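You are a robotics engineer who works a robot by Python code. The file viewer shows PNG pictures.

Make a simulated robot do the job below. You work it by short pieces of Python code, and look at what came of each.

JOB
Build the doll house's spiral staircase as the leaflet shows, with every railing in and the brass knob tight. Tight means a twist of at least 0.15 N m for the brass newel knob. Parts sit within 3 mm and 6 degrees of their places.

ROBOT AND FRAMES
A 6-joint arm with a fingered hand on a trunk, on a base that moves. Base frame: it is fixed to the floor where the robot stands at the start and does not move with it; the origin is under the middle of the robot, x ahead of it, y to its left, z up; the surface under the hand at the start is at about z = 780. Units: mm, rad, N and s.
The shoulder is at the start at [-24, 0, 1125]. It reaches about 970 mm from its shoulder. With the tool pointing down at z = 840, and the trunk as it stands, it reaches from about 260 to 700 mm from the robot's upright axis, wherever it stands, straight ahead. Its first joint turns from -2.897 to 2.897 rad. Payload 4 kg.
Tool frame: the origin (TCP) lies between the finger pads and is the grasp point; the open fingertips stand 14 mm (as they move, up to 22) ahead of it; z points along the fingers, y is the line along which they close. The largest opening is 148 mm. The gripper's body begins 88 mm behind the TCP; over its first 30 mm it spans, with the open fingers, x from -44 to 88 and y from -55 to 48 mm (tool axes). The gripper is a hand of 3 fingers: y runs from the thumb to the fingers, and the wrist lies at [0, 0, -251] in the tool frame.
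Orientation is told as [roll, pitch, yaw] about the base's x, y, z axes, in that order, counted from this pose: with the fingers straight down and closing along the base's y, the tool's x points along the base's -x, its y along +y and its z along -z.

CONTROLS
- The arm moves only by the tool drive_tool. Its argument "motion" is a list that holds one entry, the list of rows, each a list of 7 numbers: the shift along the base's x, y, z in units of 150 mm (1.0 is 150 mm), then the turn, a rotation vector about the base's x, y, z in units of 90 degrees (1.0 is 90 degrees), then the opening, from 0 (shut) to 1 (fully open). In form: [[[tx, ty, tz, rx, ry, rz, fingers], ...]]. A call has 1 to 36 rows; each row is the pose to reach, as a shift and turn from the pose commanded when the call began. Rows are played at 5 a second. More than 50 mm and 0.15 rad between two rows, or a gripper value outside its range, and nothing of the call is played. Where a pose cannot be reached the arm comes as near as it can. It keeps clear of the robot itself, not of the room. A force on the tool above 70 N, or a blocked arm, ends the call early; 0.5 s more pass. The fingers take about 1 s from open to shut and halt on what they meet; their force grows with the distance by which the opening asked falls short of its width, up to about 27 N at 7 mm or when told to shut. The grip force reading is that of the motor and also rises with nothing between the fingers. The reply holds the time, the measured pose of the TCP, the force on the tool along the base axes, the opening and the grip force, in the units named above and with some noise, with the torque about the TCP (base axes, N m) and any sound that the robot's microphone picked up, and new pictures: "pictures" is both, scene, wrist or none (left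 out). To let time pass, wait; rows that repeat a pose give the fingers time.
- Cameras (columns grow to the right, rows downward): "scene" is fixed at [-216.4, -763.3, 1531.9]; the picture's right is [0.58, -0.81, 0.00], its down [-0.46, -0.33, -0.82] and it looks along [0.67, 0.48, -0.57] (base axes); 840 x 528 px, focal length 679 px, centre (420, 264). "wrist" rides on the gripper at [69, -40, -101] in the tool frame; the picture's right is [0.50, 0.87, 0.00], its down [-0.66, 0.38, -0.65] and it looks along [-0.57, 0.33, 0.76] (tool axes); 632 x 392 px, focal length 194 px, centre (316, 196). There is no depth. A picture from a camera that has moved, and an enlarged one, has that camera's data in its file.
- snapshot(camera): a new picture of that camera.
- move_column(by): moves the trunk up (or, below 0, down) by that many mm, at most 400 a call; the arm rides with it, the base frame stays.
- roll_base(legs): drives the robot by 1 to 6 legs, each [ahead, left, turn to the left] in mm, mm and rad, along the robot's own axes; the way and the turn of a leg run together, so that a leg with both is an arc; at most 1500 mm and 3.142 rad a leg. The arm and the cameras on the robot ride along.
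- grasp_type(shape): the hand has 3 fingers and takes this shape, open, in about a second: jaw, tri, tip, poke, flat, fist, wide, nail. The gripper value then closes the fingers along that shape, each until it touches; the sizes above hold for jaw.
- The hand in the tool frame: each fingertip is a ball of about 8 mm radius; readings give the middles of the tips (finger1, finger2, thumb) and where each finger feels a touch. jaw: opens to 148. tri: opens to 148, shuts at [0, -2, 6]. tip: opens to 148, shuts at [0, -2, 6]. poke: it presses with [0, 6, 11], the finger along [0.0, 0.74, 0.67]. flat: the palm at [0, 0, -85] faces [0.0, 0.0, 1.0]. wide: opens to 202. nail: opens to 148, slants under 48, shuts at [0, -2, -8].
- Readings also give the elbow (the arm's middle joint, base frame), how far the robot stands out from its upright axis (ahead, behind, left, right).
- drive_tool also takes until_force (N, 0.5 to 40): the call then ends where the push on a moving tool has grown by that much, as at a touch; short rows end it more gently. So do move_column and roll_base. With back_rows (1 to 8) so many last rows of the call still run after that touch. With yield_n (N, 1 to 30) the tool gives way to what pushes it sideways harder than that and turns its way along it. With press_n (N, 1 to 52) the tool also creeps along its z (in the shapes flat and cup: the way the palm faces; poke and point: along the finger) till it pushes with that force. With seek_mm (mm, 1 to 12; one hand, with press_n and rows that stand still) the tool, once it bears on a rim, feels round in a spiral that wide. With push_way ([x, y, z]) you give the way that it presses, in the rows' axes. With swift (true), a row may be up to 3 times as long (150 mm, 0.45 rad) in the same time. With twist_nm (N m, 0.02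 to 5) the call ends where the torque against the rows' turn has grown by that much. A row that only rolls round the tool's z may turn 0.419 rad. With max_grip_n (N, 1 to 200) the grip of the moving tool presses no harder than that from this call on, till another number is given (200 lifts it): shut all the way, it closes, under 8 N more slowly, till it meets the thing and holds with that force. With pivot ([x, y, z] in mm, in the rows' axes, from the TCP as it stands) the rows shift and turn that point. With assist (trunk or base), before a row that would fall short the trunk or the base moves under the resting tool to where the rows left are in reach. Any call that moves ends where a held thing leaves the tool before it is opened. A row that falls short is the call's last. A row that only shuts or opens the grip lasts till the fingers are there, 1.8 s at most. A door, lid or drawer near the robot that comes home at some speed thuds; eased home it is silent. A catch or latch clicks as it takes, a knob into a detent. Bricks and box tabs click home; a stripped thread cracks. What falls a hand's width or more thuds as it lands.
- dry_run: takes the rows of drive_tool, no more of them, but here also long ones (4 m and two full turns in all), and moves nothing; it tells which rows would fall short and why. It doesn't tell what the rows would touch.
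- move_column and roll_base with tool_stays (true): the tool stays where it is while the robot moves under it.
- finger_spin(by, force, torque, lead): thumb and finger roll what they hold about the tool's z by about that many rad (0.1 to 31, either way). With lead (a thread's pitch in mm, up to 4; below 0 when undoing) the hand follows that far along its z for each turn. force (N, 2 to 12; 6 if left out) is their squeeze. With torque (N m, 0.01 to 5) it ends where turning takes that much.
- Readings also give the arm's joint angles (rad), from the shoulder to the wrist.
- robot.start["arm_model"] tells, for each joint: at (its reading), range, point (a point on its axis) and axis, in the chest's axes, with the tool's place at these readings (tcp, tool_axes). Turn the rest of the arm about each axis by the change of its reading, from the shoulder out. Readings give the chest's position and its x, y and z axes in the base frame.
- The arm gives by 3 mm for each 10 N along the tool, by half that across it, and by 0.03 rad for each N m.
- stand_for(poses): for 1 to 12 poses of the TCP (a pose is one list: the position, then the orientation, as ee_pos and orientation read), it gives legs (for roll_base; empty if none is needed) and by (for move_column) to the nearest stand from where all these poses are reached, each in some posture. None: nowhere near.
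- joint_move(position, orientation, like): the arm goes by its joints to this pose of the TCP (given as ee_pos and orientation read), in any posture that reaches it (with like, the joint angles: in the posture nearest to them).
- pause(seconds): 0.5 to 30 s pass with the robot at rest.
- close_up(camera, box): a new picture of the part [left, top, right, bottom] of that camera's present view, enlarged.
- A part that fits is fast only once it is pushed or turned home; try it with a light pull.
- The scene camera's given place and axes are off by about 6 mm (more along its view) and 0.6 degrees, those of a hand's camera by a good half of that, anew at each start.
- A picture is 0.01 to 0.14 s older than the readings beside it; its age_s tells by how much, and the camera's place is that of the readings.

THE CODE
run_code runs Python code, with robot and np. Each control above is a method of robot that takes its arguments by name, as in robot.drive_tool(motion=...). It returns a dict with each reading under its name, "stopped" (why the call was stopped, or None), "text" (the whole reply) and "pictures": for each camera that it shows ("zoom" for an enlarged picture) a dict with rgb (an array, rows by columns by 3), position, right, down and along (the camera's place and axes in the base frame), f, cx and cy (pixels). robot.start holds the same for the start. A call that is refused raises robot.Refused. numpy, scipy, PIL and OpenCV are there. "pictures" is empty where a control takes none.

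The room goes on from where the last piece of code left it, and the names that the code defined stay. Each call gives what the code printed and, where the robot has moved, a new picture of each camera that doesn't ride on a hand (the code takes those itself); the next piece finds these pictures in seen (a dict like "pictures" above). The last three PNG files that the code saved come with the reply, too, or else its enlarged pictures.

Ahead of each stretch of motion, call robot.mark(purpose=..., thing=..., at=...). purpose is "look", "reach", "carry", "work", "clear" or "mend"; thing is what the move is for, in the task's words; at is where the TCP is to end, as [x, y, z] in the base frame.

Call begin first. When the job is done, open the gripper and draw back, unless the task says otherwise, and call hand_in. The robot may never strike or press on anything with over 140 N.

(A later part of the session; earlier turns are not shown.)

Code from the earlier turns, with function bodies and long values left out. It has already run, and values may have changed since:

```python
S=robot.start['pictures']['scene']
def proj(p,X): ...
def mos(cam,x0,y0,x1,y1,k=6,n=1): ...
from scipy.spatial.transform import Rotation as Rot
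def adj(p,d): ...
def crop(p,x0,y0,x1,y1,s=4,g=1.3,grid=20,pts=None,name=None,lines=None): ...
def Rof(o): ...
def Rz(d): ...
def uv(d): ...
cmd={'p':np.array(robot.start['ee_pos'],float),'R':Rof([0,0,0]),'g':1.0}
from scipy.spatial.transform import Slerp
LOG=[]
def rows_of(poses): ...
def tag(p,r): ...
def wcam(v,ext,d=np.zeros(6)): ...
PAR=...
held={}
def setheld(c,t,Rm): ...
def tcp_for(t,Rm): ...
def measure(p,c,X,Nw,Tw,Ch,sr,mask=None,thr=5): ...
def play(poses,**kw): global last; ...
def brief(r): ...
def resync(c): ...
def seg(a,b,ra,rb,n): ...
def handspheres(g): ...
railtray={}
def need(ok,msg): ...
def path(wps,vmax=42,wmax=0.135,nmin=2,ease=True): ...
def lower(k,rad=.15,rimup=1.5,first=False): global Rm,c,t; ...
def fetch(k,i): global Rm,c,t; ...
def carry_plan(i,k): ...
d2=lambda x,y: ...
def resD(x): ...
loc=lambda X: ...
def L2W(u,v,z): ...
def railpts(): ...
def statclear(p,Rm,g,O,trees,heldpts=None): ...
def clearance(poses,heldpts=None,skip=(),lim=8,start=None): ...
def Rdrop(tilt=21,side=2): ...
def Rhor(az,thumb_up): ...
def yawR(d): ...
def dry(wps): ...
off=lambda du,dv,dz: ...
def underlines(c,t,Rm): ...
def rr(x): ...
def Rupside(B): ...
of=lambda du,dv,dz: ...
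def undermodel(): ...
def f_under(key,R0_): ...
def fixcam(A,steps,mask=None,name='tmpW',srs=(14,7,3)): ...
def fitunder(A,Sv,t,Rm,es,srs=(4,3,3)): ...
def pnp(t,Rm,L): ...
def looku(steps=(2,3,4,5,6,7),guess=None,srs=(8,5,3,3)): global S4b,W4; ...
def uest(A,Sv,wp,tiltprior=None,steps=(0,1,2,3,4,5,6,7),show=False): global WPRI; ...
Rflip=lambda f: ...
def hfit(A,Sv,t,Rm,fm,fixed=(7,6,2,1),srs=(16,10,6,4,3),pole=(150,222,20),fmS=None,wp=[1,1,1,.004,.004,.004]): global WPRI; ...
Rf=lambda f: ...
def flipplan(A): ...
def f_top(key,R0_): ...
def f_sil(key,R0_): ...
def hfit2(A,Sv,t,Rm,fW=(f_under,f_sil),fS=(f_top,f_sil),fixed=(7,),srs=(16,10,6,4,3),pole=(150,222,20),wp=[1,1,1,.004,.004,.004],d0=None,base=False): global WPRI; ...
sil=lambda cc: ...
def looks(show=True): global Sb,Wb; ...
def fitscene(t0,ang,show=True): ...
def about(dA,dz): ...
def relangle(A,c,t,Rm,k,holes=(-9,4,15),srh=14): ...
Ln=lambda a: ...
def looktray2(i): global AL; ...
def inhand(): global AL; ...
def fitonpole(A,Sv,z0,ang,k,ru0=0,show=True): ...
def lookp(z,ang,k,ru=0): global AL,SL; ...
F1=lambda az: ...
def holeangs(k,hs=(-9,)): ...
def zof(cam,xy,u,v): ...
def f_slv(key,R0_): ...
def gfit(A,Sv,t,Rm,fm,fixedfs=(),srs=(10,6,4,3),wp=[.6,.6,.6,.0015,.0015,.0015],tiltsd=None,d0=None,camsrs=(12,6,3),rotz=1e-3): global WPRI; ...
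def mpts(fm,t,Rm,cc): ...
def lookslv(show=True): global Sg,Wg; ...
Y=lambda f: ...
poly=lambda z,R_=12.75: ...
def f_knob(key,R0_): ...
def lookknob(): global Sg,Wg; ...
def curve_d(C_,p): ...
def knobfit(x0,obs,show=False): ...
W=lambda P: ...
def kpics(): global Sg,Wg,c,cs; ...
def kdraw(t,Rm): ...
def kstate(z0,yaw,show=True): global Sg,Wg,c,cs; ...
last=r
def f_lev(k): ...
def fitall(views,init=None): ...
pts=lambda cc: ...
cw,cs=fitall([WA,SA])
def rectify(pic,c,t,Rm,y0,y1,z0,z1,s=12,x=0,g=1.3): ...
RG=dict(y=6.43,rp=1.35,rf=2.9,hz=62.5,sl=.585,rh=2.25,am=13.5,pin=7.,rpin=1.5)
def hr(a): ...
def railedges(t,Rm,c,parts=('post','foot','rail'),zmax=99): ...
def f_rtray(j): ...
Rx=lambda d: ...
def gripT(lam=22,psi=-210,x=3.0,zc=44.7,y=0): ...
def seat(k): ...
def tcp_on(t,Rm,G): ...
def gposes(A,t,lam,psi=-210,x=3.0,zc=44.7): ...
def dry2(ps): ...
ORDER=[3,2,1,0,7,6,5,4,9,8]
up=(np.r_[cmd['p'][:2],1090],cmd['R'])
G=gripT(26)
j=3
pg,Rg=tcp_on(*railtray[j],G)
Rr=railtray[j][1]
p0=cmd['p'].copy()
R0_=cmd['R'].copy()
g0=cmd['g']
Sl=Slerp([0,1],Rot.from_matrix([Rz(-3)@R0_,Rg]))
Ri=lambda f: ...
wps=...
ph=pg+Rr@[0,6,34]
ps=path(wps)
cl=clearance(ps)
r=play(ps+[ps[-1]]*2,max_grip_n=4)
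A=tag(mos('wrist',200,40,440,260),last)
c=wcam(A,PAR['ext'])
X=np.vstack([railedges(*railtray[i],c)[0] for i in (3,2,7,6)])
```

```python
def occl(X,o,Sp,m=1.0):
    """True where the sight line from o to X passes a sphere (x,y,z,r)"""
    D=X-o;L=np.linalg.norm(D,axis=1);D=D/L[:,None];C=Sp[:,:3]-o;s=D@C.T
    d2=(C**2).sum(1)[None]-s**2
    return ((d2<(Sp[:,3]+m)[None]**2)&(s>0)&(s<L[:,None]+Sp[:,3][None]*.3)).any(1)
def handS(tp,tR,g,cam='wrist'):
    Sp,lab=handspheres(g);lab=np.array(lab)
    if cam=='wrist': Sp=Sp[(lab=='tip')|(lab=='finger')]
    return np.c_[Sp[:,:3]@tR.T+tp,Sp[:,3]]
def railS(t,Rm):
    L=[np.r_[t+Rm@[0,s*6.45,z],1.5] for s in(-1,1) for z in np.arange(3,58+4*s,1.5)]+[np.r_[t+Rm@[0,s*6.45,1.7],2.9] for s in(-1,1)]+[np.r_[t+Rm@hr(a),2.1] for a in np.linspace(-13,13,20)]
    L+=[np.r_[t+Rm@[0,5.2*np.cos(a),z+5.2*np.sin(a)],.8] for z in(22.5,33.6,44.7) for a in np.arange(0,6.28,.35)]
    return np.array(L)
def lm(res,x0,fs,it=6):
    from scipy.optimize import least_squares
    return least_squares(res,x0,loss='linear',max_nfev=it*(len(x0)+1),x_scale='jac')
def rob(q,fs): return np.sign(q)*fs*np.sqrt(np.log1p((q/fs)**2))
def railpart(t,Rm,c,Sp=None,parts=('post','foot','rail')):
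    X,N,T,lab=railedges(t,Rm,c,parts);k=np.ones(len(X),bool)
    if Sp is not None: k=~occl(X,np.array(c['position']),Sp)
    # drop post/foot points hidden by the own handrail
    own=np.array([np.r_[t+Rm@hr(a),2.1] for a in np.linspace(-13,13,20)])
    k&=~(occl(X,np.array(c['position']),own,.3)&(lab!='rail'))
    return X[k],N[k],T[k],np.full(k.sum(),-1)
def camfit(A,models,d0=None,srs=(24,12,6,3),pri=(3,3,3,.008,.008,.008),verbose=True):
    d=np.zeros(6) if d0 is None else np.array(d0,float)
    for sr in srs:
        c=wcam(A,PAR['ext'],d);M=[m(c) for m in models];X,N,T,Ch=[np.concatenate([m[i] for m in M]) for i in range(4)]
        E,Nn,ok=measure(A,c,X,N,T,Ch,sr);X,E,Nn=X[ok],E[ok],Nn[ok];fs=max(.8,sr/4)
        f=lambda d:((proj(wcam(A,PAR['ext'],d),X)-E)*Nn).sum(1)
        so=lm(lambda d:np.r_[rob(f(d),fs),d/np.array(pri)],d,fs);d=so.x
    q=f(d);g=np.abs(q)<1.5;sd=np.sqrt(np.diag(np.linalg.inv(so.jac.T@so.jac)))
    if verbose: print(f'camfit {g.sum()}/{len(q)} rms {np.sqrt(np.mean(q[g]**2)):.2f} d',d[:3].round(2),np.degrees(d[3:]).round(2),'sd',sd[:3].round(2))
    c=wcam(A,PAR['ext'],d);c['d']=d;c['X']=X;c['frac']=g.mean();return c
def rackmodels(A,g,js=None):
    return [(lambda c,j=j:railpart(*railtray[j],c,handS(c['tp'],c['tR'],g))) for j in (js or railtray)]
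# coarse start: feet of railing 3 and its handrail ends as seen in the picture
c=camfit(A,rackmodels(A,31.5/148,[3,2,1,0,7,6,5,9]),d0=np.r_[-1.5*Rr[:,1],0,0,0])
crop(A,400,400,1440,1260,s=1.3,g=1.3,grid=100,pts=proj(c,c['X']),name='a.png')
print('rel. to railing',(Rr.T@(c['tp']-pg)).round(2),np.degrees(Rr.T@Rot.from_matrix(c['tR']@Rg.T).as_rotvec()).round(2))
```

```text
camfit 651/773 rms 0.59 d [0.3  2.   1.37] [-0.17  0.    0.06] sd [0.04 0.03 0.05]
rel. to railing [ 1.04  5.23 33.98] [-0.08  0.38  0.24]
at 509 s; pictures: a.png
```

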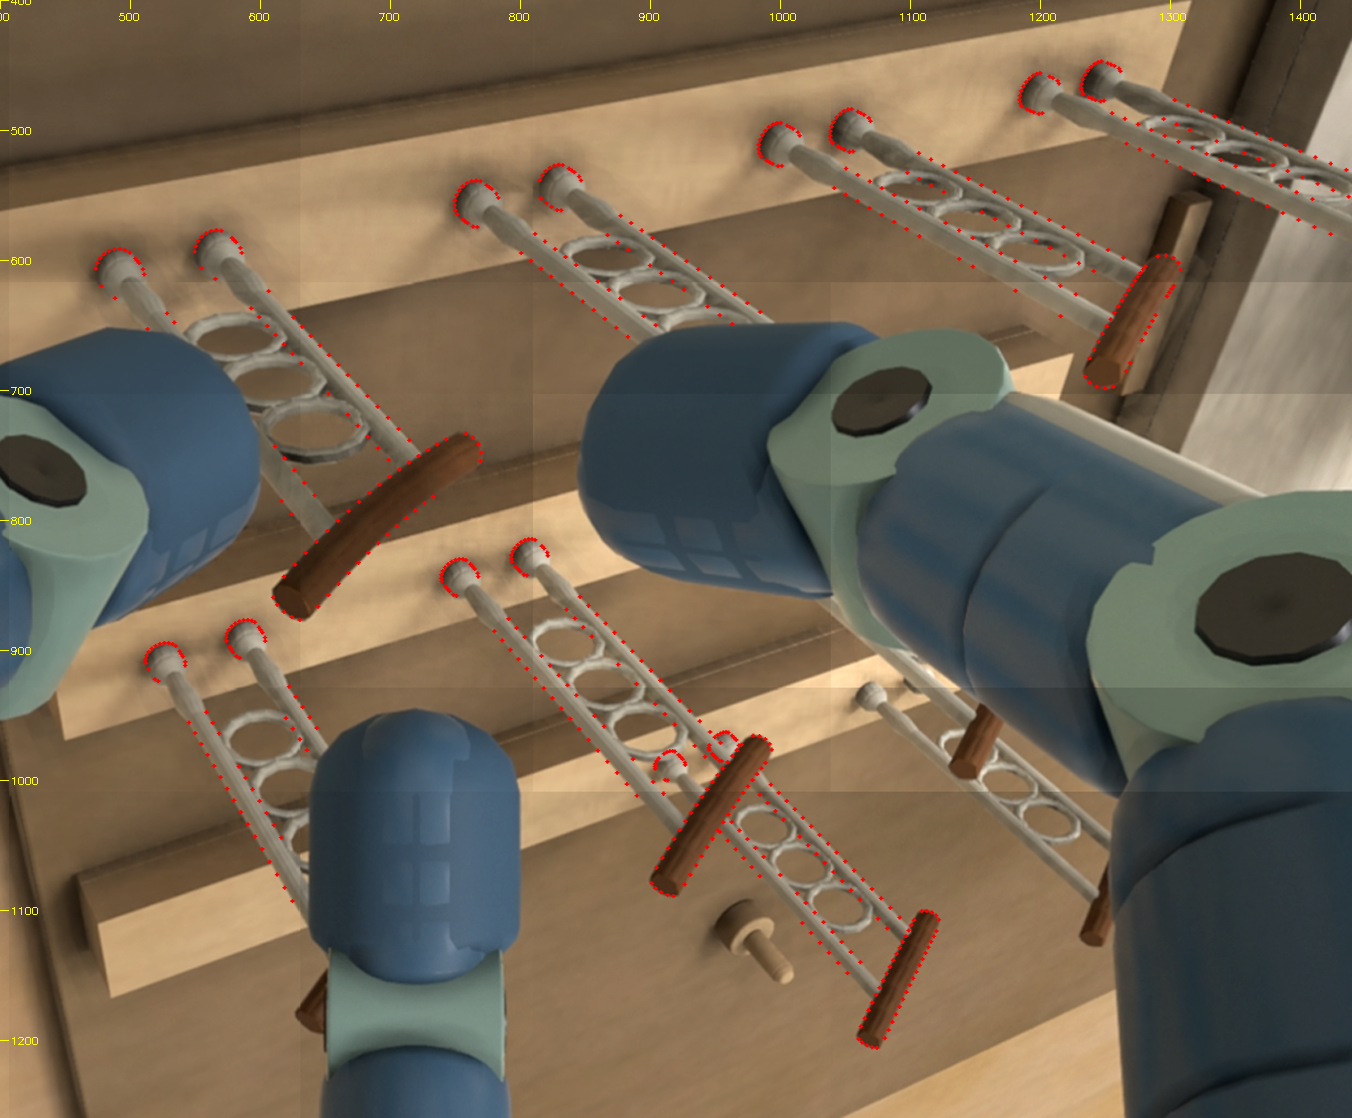

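```python
resync(c)
ps=path([(pg+Rr@[0,1.5,9],Rg,28/148),(pg,Rg,16/148)],vmax=14)
r=play(ps+[ps[-1]]);print(len(ps),brief(r))
def relg(c,pg,Rg,Rr): print('rel. to grip pose',(Rr.T@(c['tp']-pg)).round(2),np.degrees(Rr.T@Rot.from_matrix(c['tR']@Rg.T).as_rotvec()).round(2))
A=tag(mos('wrist',230,90,440,260),last)
c=camfit(A,rackmodels(A,16/148,[3,2,1,0,7,6,5,9]),d0=c['d'],srs=(12,6,3));relg(c,pg,Rg,Rr)
crop(A,0,0,1260,1020,s=1.2,g=1.3,grid=100,pts=proj(c,c['X']),name='a.png');print(r['fingertips'])
```

```text
6 t=511.1 ee_pos=[270.5, -382.8, 853.6] force=[-0.1, -0.9, 0.0] torque=[0.01, 0.0, -0.03] grip_width=16.9 gripper_force=0.1
camfit 465/538 rms 0.66 d [0.43 2.66 0.8 ] [-0.07  0.03 -0.03] sd [0.04 0.02 0.04]
rel. to grip pose [-0.19  0.69  0.81] [-0.13 -0.35 -0.07]
[[10.8, 5.9, 4.5], [-11.0, 6.2, 3.8], [0.4, -14.7, 4.8]]
at 511 s; pictures: scene, a.png
```

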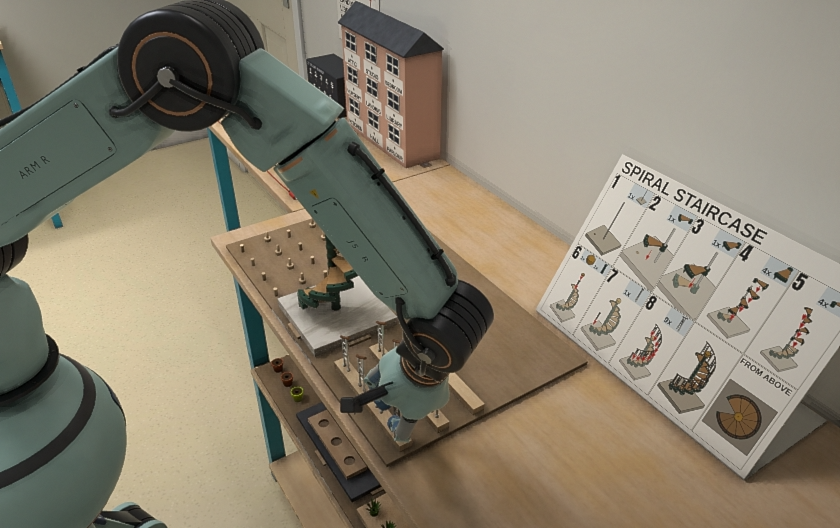

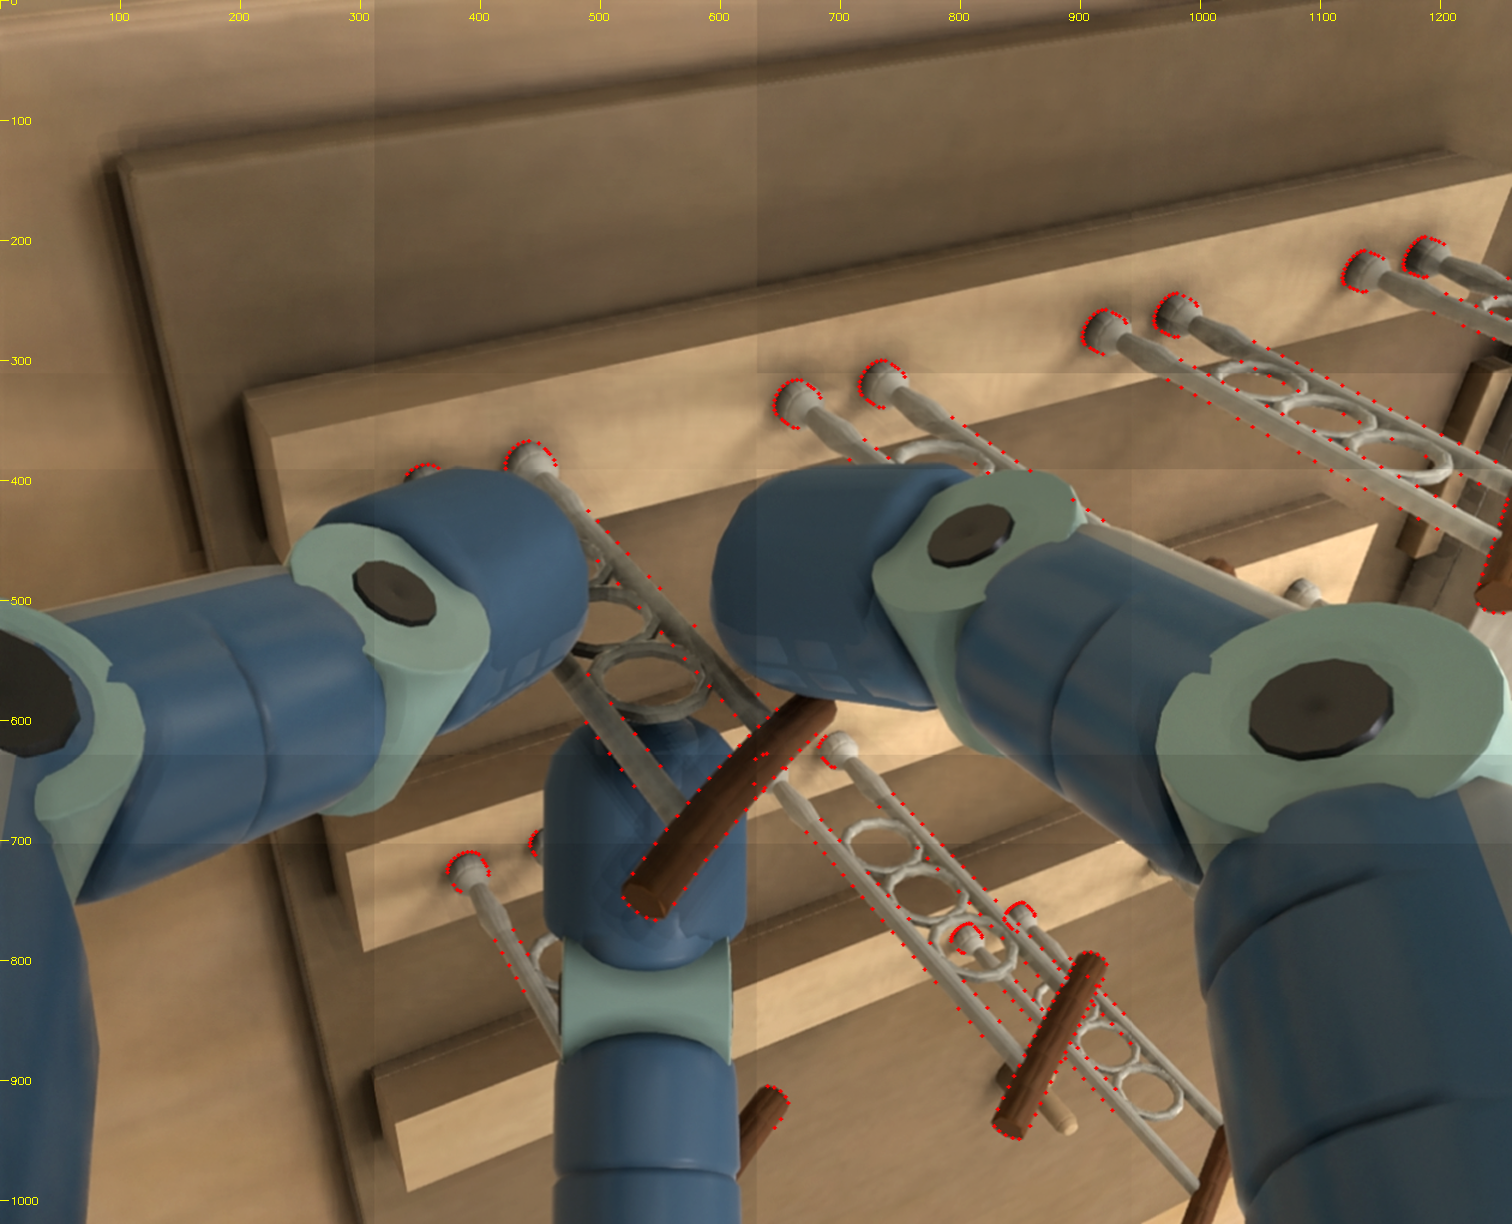

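```python
rows=[]
for r_,c_ in LOG:
    if 'fingertips' in r_ and r_.get('shape')=='tip' and r_['grip_width']<45:
        f=np.array(r_['fingertips']);rows.append((r_['grip_width'],round(c_['g']*148,1),r_['gripper_force'],np.hypot(f[:,0],f[:,1]).round(1),f[:,2],r_['t']))
rows.sort(key=lambda x:x[0])
for q in rows[:14]+rows[14::6]: print(q)
print(last['text'])
```

```text
(16.8, 0, 11.7, array([13.4, 17.7, 11.8]), array([4.3, 5.1, 3.6]), 377.6)
(16.9, 16.0, 0.1, array([12.3, 12.6, 14.7]), array([4.5, 3.8, 4.8]), 511.1)
(18.9, 0, 11.8, array([12.6, 17.7, 12.8]), array([2.8, 5.1, 4.5]), 373.3)
(18.9, 0, 11.4, array([12.6, 17.7, 12.8]), array([2.8, 5.1, 4.5]), 374.5)
(19.5, 0.0, 12.0, array([13.1, 18.1, 14. ]), array([3. , 5.8, 4.6]), 372.3)
(19.8, 0, 19.9, array([17.5, 17.3, 17.2]), array([5.6, 4.6, 5. ]), 469.9)
(19.9, 0, 13.9, array([18.6, 17.4, 17.2]), array([6.1, 5.2, 5. ]), 462.8)
(19.9, 0, 13.5, array([18.6, 17.4, 17.2]), array([6.1, 5.2, 5. ]), 463.5)
(20.0, 0, 10.5, array([18.4, 18.4, 16.7]), array([6.2, 6. , 6.7]), 367.4)
(20.0, 0, 21.9, array([16.7, 18.1, 15.9]), array([5.1, 5.1, 5.2]), 489.7)
(20.1, 0, 21.6, array([16.4, 17.8, 15.9]), array([5.3, 5.8, 4.6]), 482.1)
(20.6, 0, 15.4, array([16.9, 17.8, 16.5]), array([4.8, 5.8, 5.7]), 474.4)
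(20.6, 0, 26.5, array([17.3, 16.5, 17.1]), array([4.8, 4.7, 5.2]), 499.8)
(20.7, 0, 25.9, array([18.4, 14.7, 17.1]), array([6.3, 4.4, 5.2]), 495.8)
(21.1, 0, 12.7, array([18.8, 17. , 16.7]), array([5. , 5. , 6.7]), 368.9)
(31.5, 32.0, 0.1, array([24.6, 24.7, 23.5]), array([6.1, 6.5, 5.4]), 509.2)
t: 511.1
ee_pos: [270.5, -382.8, 853.6]
orientation: [0.4, 0.228, -0.858]
force: [-0.1, -0.9, 0.0]
torque: [0.01, 0.0, -0.03]
grip_width: 16.9
gripper_force: 0.1
shape: tip
fingertips: [[10.8, 5.9, 4.5], [-11.0, 6.2, 3.8], [0.4, -14.7, 4.8]]
joint angles: [1.079, 0.819, 0.0, 1.627, 0.536, 1.028, -2.133]
elbow: [146.3, -262.6, 1332.3]
joints allow a turn about the tool's z of: [5.061, -0.873]
trunk travel left (down, up): [-275.0, 42.0]
robot x, y, heading: [-1.5, 1.8, -0.0]
stands out: [323.0, 278.0, 355.0, 538.0]
chest position: [-53.6, -0.7, 1129.4]
chest axes: [[0.9912, 0.0, -0.1322], [0.0, 1.0, 0.0], [0.1322, 0.0, 0.9912]]
at 511 s; pictures: none, as the robot has not moved
```

```python
s=robot.snapshot(camera='wrist');print(s['text']);print(s.keys())
rows=[]
for r_,c_ in LOG:
    if 'fingertips' in r_ and r_['grip_width']<60:
        f=np.array(r_['fingertips']);rows.append((r_['grip_width'],round(c_['g']*148,1),r_.get('shape'),r_['gripper_force'],np.hypot(f[:,0],f[:,1]).round(1),f[:,2],r_['t']))
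rows.sort(key=lambda x:x[0])
for q in rows:
    if q[3]<1: print(q)
```

```text
taken
dict_keys(['stopped', 'text', 'taken', 'pictures'])
(11.3, 0, 'jaw', 0.1, array([18.8, 12.1, 10.6]), array([5.4, 6.9, 5.9]), 219.8)
(16.9, 16.0, 'tip', 0.1, array([12.3, 12.6, 14.7]), array([4.5, 3.8, 4.8]), 511.1)
(23.1, 23.0, 'jaw', 0.1, array([19.5, 20.5, 19.3]), array([6. , 6.5, 6.4]), 227.8)
(23.1, 23.0, 'jaw', 0.1, array([19.5, 20.5, 19.3]), array([6. , 6.5, 6.4]), 228.2)
(23.4, 23.0, 'jaw', 0.0, array([18.8, 20.5, 19.3]), array([6.2, 6.5, 6.4]), 230.5)
(24.6, 24.0, 'jaw', 0.1, array([18.6, 18.9, 19.5]), array([5.3, 4.9, 5.3]), 350.9)
(25.1, 25.0, 'jaw', 0.1, array([19.9, 19.3, 20.2]), array([6.1, 6.4, 5.8]), 276.4)
(25.1, 25.0, 'jaw', 0.1, array([19.9, 19.3, 20.2]), array([6.1, 6.4, 5.8]), 277.9)
(28.3, 28.0, 'jaw', 0.1, array([22.5, 21.1, 21.6]), array([5.6, 6.1, 5.7]), 338.7)
(29.1, 31.0, 'tip', 0.1, array([23.2, 22.5, 22.7]), array([6.7, 5.7, 4.9]), 472.9)
(29.6, 28.0, 'jaw', 0.1, array([21.9, 22.4, 21.7]), array([6.5, 6.1, 6.8]), 314.3)
(29.9, 30.0, 'tip', 0.0, array([22.3, 24.1, 23. ]), array([5.1, 7.2, 5.3]), 492.9)
(30.2, 30.0, 'jaw', 0.0, array([22.7, 22.6, 23.8]), array([6.5, 6. , 5.4]), 296.8)
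(30.7, 32.0, 'tip', 0.2, array([22.7, 24.1, 23.7]), array([6.6, 5.4, 5.9]), 461.6)
(30.8, 30.0, 'tip', 0.1, array([19.5, 19.6, 20.7]), array([5. , 3.9, 5.1]), 380.7)
(30.9, 31.0, 'jaw', 0.1, array([23. , 23.6, 23.9]), array([5.5, 5.6, 6.6]), 331.7)
(31.5, 31.0, 'jaw', 0.1, array([22.7, 23.2, 23.4]), array([5.8, 6.6, 5.1]), 328.8)
(31.5, 32.0, 'tip', 0.1, array([24.6, 24.7, 23.5]), array([6.1, 6.5, 5.4]), 509.2)
(31.6, 32.0, 'jaw', 0.0, array([23.9, 24.4, 24.1]), array([5.6, 6.3, 5.7]), 345.4)
(32.1, 32.0, 'jaw', 0.0, array([23.9, 24.4, 24.1]), array([5.6, 6.3, 5.7]), 349.4)
(32.3, 0, 'jaw', 0.0, array([24.7, 24.5, 25. ]), array([7.6, 5.7, 5.8]), 32.2)
(34.4, 34.0, 'jaw', 0.0, array([23.7, 23.9, 25.3]), array([6.5, 6. , 6.4]), 307.9)
(34.5, 34.0, 'jaw', 0.1, array([24.7, 24.9, 25.3]), array([5.7, 6.1, 6.4]), 313.0)
(36.3, 36.0, 'jaw', 0.0, array([26.6, 26.8, 25.7]), array([5.4, 6.2, 6.6]), 295.6)
(36.5, 38.0, 'jaw', 0.1, array([28.2, 26.5, 26.7]), array([6.6, 6.8, 6.2]), 167.9)
(36.5, 39.0, 'jaw', 0.1, array([28.2, 26.5, 26.7]), array([6.6, 6.8, 6.2]), 169.1)
(36.8, 36.0, 'tip', 0.0, array([25.6, 25.2, 25.9]), array([6.1, 5.5, 5.9]), 379.8)
(36.9, 37.0, 'tip', 0.0, array([26.3, 26.7, 26.9]), array([5.9, 5.5, 5.9]), 366.3)
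(36.9, 36.0, 'tip', 0.0, array([25.8, 26.2, 26. ]), array([5.8, 5.4, 6. ]), 501.0)
(40.1, 42.0, 'jaw', 0.1, array([27.6, 27.3, 28.7]), array([6.4, 5.5, 6.7]), 7.2)
(42.3, 44.0, 'jaw', 0.0, array([29.3, 28.5, 28.6]), array([6.5, 6.2, 5.9]), 209.3)
(42.8, 44.0, 'jaw', 0.1, array([30.1, 29.3, 28.9]), array([6.3, 6.2, 6. ]), 101.4)
(42.9, 42.0, 'jaw', 0.1, array([28.9, 30.2, 28.2]), array([6.3, 6.5, 5.8]), 56.0)
(43.1, 44.0, 'jaw', 0.1, array([29.3, 29.5, 29.5]), array([5.9, 4.9, 6. ]), 144.1)
(43.1, 44.0, 'jaw', 0.0, array([30.4, 29.5, 29.5]), array([5.9, 4.9, 6. ]), 149.1)
(43.1, 44.0, 'jaw', 0.0, array([29.8, 29.8, 30.6]), array([5.7, 6.1, 5.9]), 206.5)
(43.3, 44.0, 'jaw', 0.1, array([29.8, 29.8, 30.6]), array([5.7, 6.1, 5.9]), 200.6)
(43.3, 42.0, 'jaw', 0.0, array([29.1, 28.9, 28.7]), array([5.9, 6.1, 5.8]), 246.3)
(43.5, 44.0, 'jaw', 0.1, array([30.1, 30.1, 30.1]), array([6.6, 5.4, 6. ]), 122.1)
(43.6, 44.0, 'jaw', 0.2, array([30.1, 29.7, 30.2]), array([6.6, 6.3, 6.3]), 126.4)
(43.8, 44.0, 'jaw', 0.1, array([30.1, 29.3, 30.2]), array([6.3, 6.2, 5.5]), 105.1)
(43.9, 44.0, 'jaw', 0.1, array([30.1, 30.5, 28.7]), array([5.7, 5.5, 5.4]), 183.0)
(44.5, 44.0, 'jaw', 0.1, array([30.1, 30.5, 28.7]), array([5.7, 5.5, 5.4]), 177.5)
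(44.6, 44.0, 'jaw', 0.0, array([30.1, 29.7, 29.9]), array([6.2, 6. , 6. ]), 29.0)
(44.6, 44.0, 'jaw', 0.0, array([30.1, 29.7, 29.9]), array([6.2, 6. , 6. ]), 31.5)
(44.6, 44.0, 'jaw', 0.0, array([29.7, 30.4, 30.1]), array([6.4, 6. , 6.1]), 49.2)
(44.9, 44.0, 'jaw', 0.0, array([29.2, 29.7, 29.1]), array([5.9, 5.2, 5.5]), 75.2)
(45.0, 44.0, 'jaw', 0.1, array([29.7, 30.4, 30.1]), array([6.4, 6. , 6.1]), 51.6)
(45.4, 44.0, 'jaw', 0.1, array([29.9, 30.3, 29.9]), array([6. , 5.2, 4.9]), 78.6)
(46.6, 46.0, 'tip', 0.0, array([31. , 31.7, 30.4]), array([5.9, 6.4, 6. ]), 364.8)
(46.9, 46.0, 'jaw', 0.1, array([31.8, 30.3, 30.7]), array([5.5, 6. , 6.1]), 4.0)
at 511 s; pictures: none, as the robot has not moved
```

```python
resync(c)
robot.mark(purpose='reach',thing='first railing',at=[float(x) for x in pg])
r=play([(pg,Rg,10/148),(pg,Rg,0),(pg,Rg,0),(pg,Rg,0)],max_grip_n=4);print(r['text'][:700])
A=tag(mos('wrist',230,90,440,260),last)
c=camfit(A,rackmodels(A,4/148,[2,1,0,7,6,5,9]),d0=c['d'],srs=(12,6,3));relg(c,pg,Rg,Rr)
crop(A,200,200,800,800,s=2.2,g=1.4,grid=100,pts=proj(c,railedges(*railtray[3],c)[0]),name='a.png');
```

```text
t: 512.9
ee_pos: [271.8, -379.9, 852.3]
orientation: [0.4, 0.219, -0.858]
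force: [-0.9, 0.9, 0.6]
mean force: [0.1, 0.03, 0.1]
torque: [0.01, 0.01, 0.01]
grip_width: 3.5
gripper_force: 3.6
shape: tip
fingertips: [[5.5, 2.6, 6.9], [-9.8, 6.2, 5.0], [0.4, -8.9, 4.6]]
touch: [-, [-5.3, 3.8, 4.8], -]
joint angles: [1.077, 0.815, 0.0, 1.637, 0.543, 1.014, -2.142]
elbow: [147.4, -262.0, 1333.6]
joints allow a turn about the tool's z of: [5.061, -0.873]
trunk travel left (down, up): [-275.0, 42.0]
robot x, y, heading: [-1.5, 1.8, -0.0]
stands out: [321.0, 278.0, 355.0, 536.0]
chest position: [-53.6, -0.7, 1129.4]
chest axes: [[0.9912, 0.0, -0.1322], [0.0, 1.0, 0.0], [0.1322, 0.0, 0.9912]]
camfit 331/386 rms 0.66 d [-0.2   0.71  1.47] [-0.13  0.13 -0.04] sd [0.05 0.04 0.06]
rel. to grip pose [-0.47 -0.45  0.18] [ 0.2   0.03 -0.08]
at 513 s; pictures: scene, a.png
```

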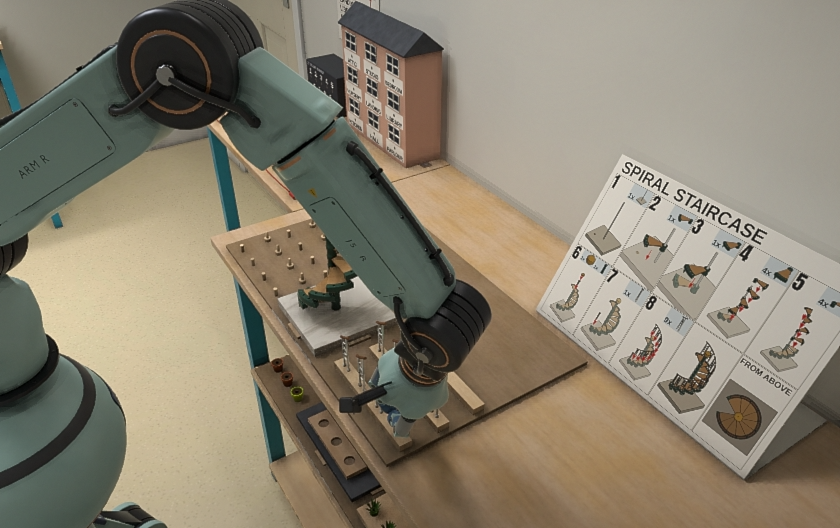

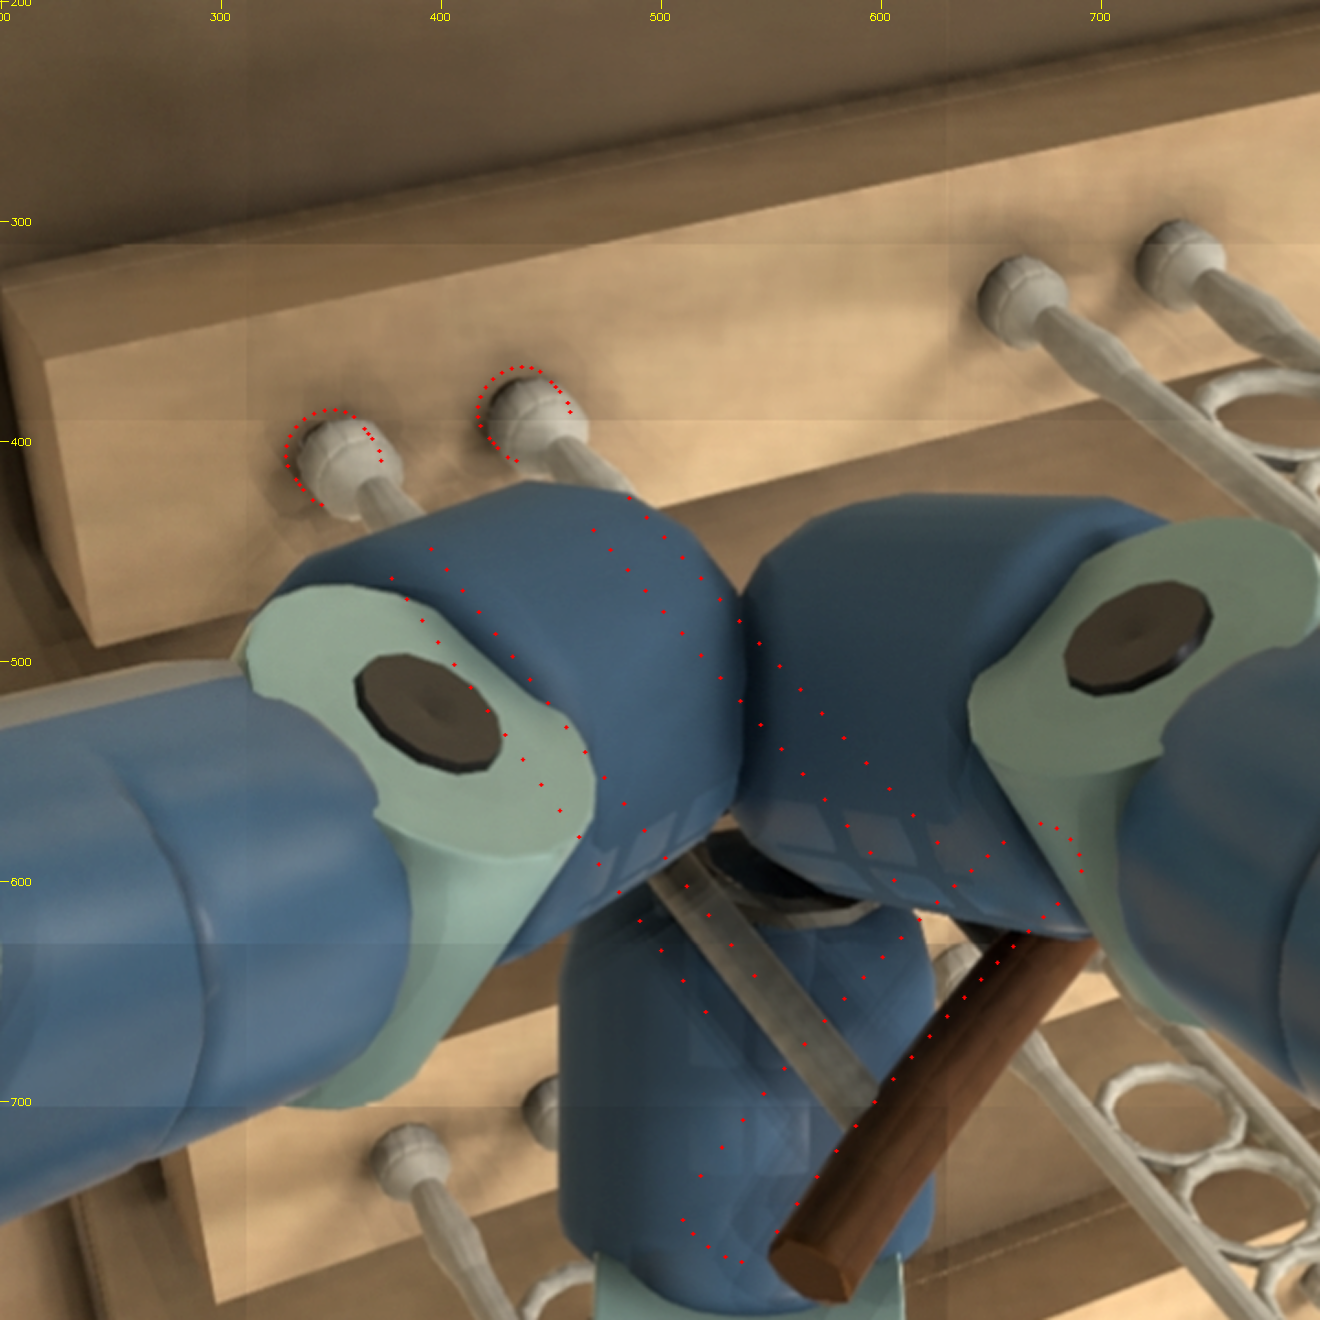

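```python
def tipS(tp,tR,ft):
    """finger spheres from the fingertip readings"""
    L=[]
    for phi,f in zip((30,150,-90),ft):
        e=uv(phi);r=np.hypot(f[0],f[1]);g=max(0,(2*r-16)/148)
        tip=e*(r+2)+[0,0,5];dj=e*(r+15*(1-g))+[0,0,-13.5];mj=e*min(.6*r+38,68)+[0,0,-45];bs=e*33+[0,0,-88]
        L+=seg(tip,dj,9.5,10.5,4)+seg(dj,mj,10.5,12,5)[1:]+seg(mj,bs,12,12,6)[1:]
    L=np.array(L);return np.c_[L[:,:3]@tR.T+tp,L[:,3]]
def pinedges(t,Rm,c):
    X=[];N=[];T=[];ax=Rm[:,2];o=np.array(c['position'])
    for s in(-1,1):
        b=t+Rm[:,1]*s*RG['y'];e=np.cross(b-o,ax);e/=np.linalg.norm(e);n_=np.cross(ax,e);n_*=np.sign(n_@(o-b))
        for z in np.arange(-.5,-RG['pin']+1.6,-.6):
            for q in(-1,1): X.append(b+ax*z+q*RG['rpin']*e);N.append(q*e);T.append(ax)
    return np.array(X),np.array(N),np.array(T)
def footS(t,Rm): return np.array([np.r_[t+Rm@[0,s*6.45,1.2],2.75] for s in(-1,1)])
def neckedges(t,Rm,c):
    X=[];N=[];T=[];ax=Rm[:,2];o=np.array(c['position'])
    for s in(-1,1):
        b=t+Rm[:,1]*s*RG['y'];e=np.cross(b-o,ax);e/=np.linalg.norm(e)
        for z,r_ in((7,1.45),(8.5,1.65),(10,1.75),(11.5,1.7),(13,1.5)):
            for q in(-1,1): X.append(b+ax*z+q*r_*e);N.append(q*e);T.append(ax)
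    return np.array(X),np.array(N),np.array(T)
def heldpart(t,Rm,c,Sp,pins=False,extra=None):
    X,N,T,Ch=railpart(t,Rm,c,Sp);o=np.array(c['position'])
    Y,M,U=neckedges(t,Rm,c);k=~occl(Y,o,Sp);X,N,T=np.vstack([X,Y[k]]),np.vstack([N,M[k]]),np.vstack([T,U[k]])
    if pins:
        Y,M,U=pinedges(t,Rm,c);k=~occl(Y,o,Sp)&~occl(Y,o,footS(t,Rm),.15);X,N,T=np.vstack([X,Y[k]]),np.vstack([N,M[k]]),np.vstack([T,U[k]])
    if extra is not None: k=~extra(X,o);X,N,T=X[k],N[k],T[k]
    return X,N,T,np.full(len(X),-1)
def railfit(views,t,Rm,srs=(16,10,6,3,3),pri=(3,3,3,.1,.1,.1),pins=False,verbose=True,piv=44.7):
    """views: list of (pic,cam,occluder spheres[,extra]); returns fitted pose"""
    t0=np.array(t,float);R0_=Rm.copy();x=np.zeros(6);pv=np.array([0,0,piv])
    def pose(x): R_=R0_@Rot.from_rotvec(x[3:]).as_matrix();return t0+R0_@(x[:3]+pv)-R_@pv,R_
    for sr in srs:
        t,Rm=pose(x);D=[]
        for v in views:
            A,c,Sp=v[:3];X,N,T,Ch=heldpart(t,Rm,c,Sp,pins,v[3] if len(v)>3 else None)
            if len(X)==0: continue
            E,Nn,ok=measure(A,c,X,N,T,Ch,sr if A['cam']=='wrist' else max(2.5,sr*.45));D.append((c,(X[ok]-t)@Rm,E[ok],Nn[ok]))
        fs=max(.8,sr/4)
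        def f(x):
            t,Rm=pose(x);return [((proj(c,L@Rm.T+t)-E)*Nn).sum(1) for c,L,E,Nn in D]
        so=lm(lambda x:np.r_[rob(np.concatenate(f(x)),fs),x/np.array(pri)],x,fs);x=so.x
    sd=np.sqrt(np.diag(np.linalg.inv(so.jac.T@so.jac)));t,Rm=pose(x)
    if verbose: print('railfit',[f"{(np.abs(q)<1.5).sum()}/{len(q)} {np.sqrt(np.mean(q[np.abs(q)<1.5]**2)) if len(q) else 0:.2f}" for q in f(x)],'sd',sd[:3].round(2),np.degrees(sd[3:]).round(2))
    railfit.pts=[L@Rm.T+t for c,L,E,Nn in D];railfit.frac=[(np.abs(q)<1.5).mean() if len(q) else 0 for q in f(x)]
    return t,Rm
def relp(t,Rm,t0,R0_,lab=''): print(lab,'offset',(R0_.T@(t-t0)).round(2),'rot',np.degrees(Rot.from_matrix(R0_.T@Rm).as_rotvec()).round(2))
def smos(X,m=14,n=2):
    U=proj(S,X);lo=np.floor(U.min(0)-m).astype(int);hi=np.ceil(U.max(0)+m).astype(int)
    P=mos('scene',lo[0],lo[1],hi[0],hi[1],n=n);return P,adj(P,PAR['dS'])
t0,Rr=railtray[3]
SP,cs=smos([t0,t0+[0,0,70]])
Sp=tipS(c['tp'],c['tR'],last['fingertips']);SpS=np.vstack([Sp,handS(c['tp'],c['tR'],0,'scene')])
t,Rm=railfit([(A,c,Sp),(SP,cs,SpS)],t0+Rr@[-.5,-.5,1.5],Rr@Rot.from_euler('y',-2,degrees=True).as_matrix(),srs=(24,16,10,6,3,3));relp(t,Rm,t0,Rr)
crop(A,300,300,750,830,s=2.2,g=1.4,grid=100,pts=proj(c,railfit.pts[0]),name='a.png')
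crop(SP,0,0,SP['rgb'].shape[1],SP['rgb'].shape[0],s=3.5,g=1.4,grid=100,pts=proj(cs,railfit.pts[1]),name='b.png')
print('tips in railing frame',((np.array(last['fingertips'])@c['tR'].T+c['tp']-t)@Rm).round(1),'touch',((np.array([-5.3,3.8,4.8])@c['tR'].T+c['tp']-t)@Rm).round(1))
```

```text
railfit ['47/67 0.76'] sd [0.54 0.26 0.51] [0.15 0.36 0.56]
 offset [-0.21 -0.48  1.14] rot [ 1.57 -4.63 -1.48]
Traceback (most recent call last):
  File "code187", line 58, in <module>
    crop(SP,0,0,SP['rgb'].shape[1],SP['rgb'].shape[0],s=3.5,g=1.4,grid=100,pts=proj(cs,railfit.pts[1]),name='b.png')
                                                                                       ~~~~~~~~~~~^^^
IndexError: list index out of range
at 513 s; pictures: a.png
```

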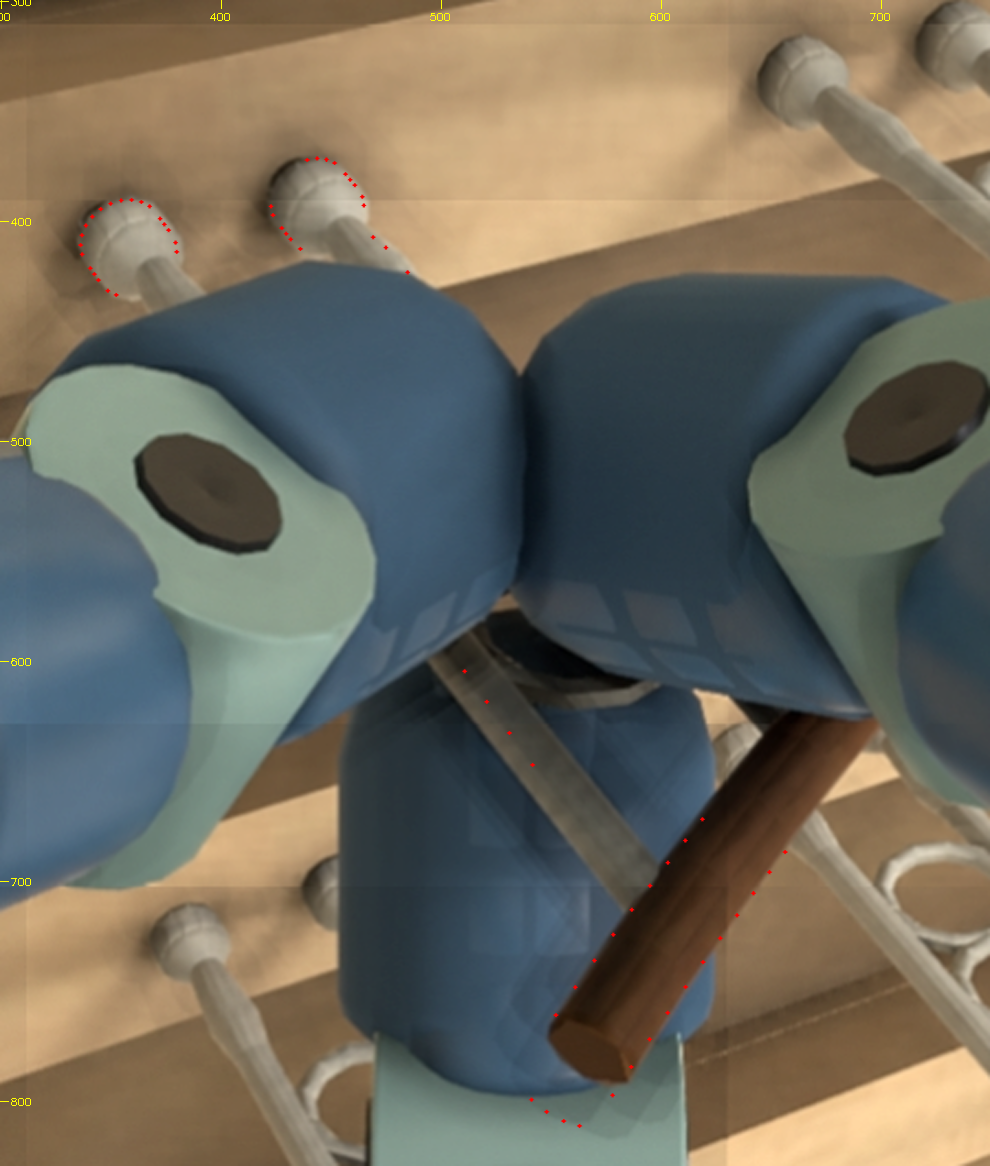

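```python
def initfit(c,obs,t,Rm,pri=(3,3,3,.1,.1,.1)):
    pv=np.array([0,0,44.7]);t0=np.array(t);R0_=Rm
    def pose(x): R_=R0_@Rot.from_rotvec(x[3:]).as_matrix();return t0+R0_@(x[:3]+pv)-R_@pv,R_
    def res(x):
        t,Rm=pose(x);return np.r_[np.concatenate([proj(cc,t+Rm@np.array(L))-np.array(u) for cc,L,u in obs]),x/np.array(pri)]
    return pose(lm(res,np.zeros(6),1).x)
t,Rm=initfit(c,[(c,hr(RG['am']),(568.2,777.3)),(c,[0,6.45,1.7],(359,412)),(c,[0,-6.45,1.7],(444,393))],t0,Rr);relp(t,Rm,t0,Rr)
t,Rm=railfit([(A,c,Sp)],t,Rm,srs=(8,6,3,3));relp(t,Rm,t0,Rr)
crop(A,300,300,750,830,s=2.2,g=1.4,grid=100,pts=proj(c,railfit.pts[0]),name='a.png')
crop(SP,0,0,SP['rgb'].shape[1],SP['rgb'].shape[0],s=3.5,g=1.4,grid=100,pts=proj(cs,railedges(t,Rm,cs)[0]),name='b.png')
print('tips in railing frame',((np.array(last['fingertips'])@c['tR'].T+c['tp']-t)@Rm).round(1),'touch',((np.array([-5.3,3.8,4.8])@c['tR'].T+c['tp']-t)@Rm).round(1))
```

```text
offset [ 0.25 -0.25  1.52] rot [ 2.75 -2.47 -2.24]
railfit ['65/74 0.70'] sd [0.44 0.25 0.41] [0.13 0.26 0.39]
 offset [-0.05 -0.27  1.65] rot [ 2.61 -2.22 -2.74]
tips in railing frame [[ 7.9 -2.7 44.5]
 [-7.3  1.5 44.6]
 [ 8.6  9.4 40.5]] touch [-2.2  1.7 44.7]
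at 513 s; pictures: a.png, b.png
```

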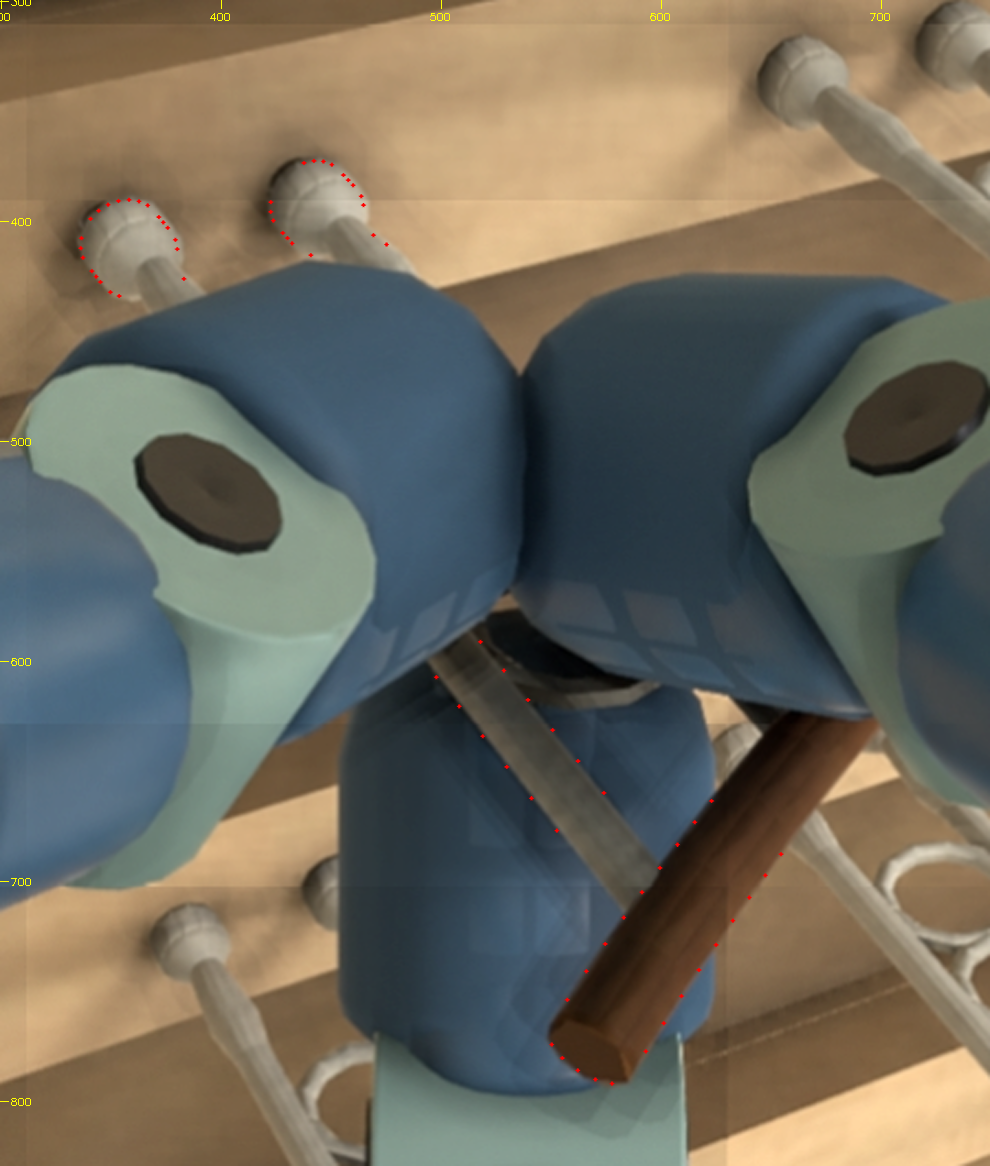

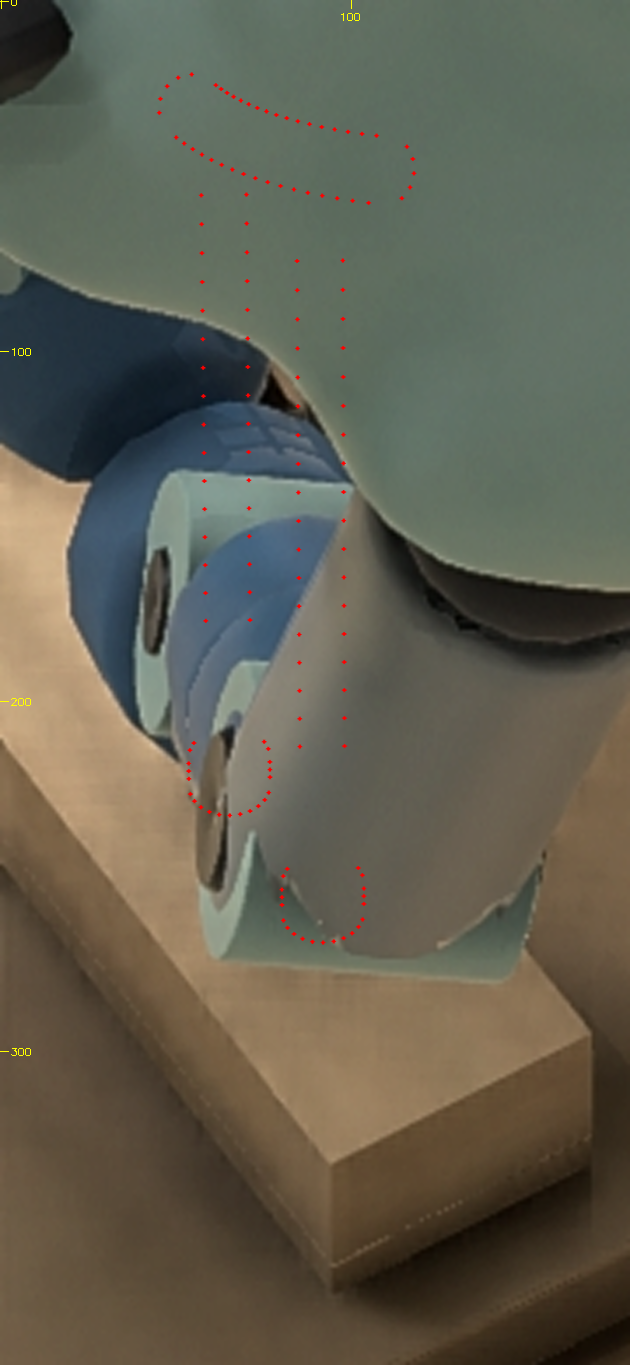

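```python
resync(c);setheld(c,t,Rm);held['g']=4/148;cur=dict(j=3,k=0);rt3=railtray.pop(3)
p0=cmd['p'].copy();R0_=cmd['R'].copy();ax=(Rm[:,2]+[0,0,1]);ax/=np.linalg.norm(ax)
robot.mark(purpose='carry',thing='first railing',at=[float(x) for x in tcp_for(*seat(0))[0]])
ps=[(p0+ax*h,R0_,0) for h in (1,2.5,4.5,6.5,9,13,18,21,22,22)]
r=play(ps);print(brief(r),r['fingertips'],r.get('touch'))
A=tag(mos('wrist',230,90,440,260),last)
Sp=tipS(A['tp'],A['tR'],last['fingertips'])
c=camfit(A,rackmodels(A,4/148,[2,1,0,7,6,5,9]),d0=c['d'],srs=(12,6,3))
Sp=tipS(c['tp'],c['tR'],last['fingertips'])
tq,Rq=c['tp']+c['tR']@held['t'],c['tR']@held['R']
t,Rm=railfit([(A,c,Sp)],tq,Rq,srs=(12,8,6,3,3));relp(t,Rm,tq,Rq,'slip');relp(t,Rm,*rt3)
A2=tag(mos('wrist',262,130,367,195,n=4),last);c2=wcam(A2,PAR['ext'],c['d'])
crop(A2,0,0,330,330,s=4,g=1.3,grid=20,pts=proj(c2,np.vstack([railedges(t,Rm,c2)[0],pinedges(t,Rm,c2)[0]])),name='a.png')
crop(A,200,200,800,830,s=2,g=1.4,grid=100,pts=proj(c,railfit.pts[0]),name='b.png');
```

```text
t=515.1 ee_pos=[272.2, -380.0, 874.2] force=[-0.1, 0.2, -0.6] torque=[-0.02, 0.0, 0.01] grip_width=3.0 gripper_force=4.4 [[5.5, 2.6, 6.9], [-9.8, 6.2, 5.0], [0.6, -8.4, 5.1]] [None, [-4.8, 2.9, 4.8], None]
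camfit 388/460 rms 0.58 d [0.45 1.5  1.12] [-0.15  0.1  -0.04] sd [0.05 0.03 0.05]
railfit ['50/58 0.61'] sd [0.47 0.29 0.45] [0.15 0.26 0.63]
slip offset [ 1.69  2.1  -0.58] rot [ 1.81 -1.33 -7.43]
 offset [ 1.01  0.75 22.79] rot [  4.53  -3.38 -10.16]
at 515 s; pictures: scene, a.png, b.png
```

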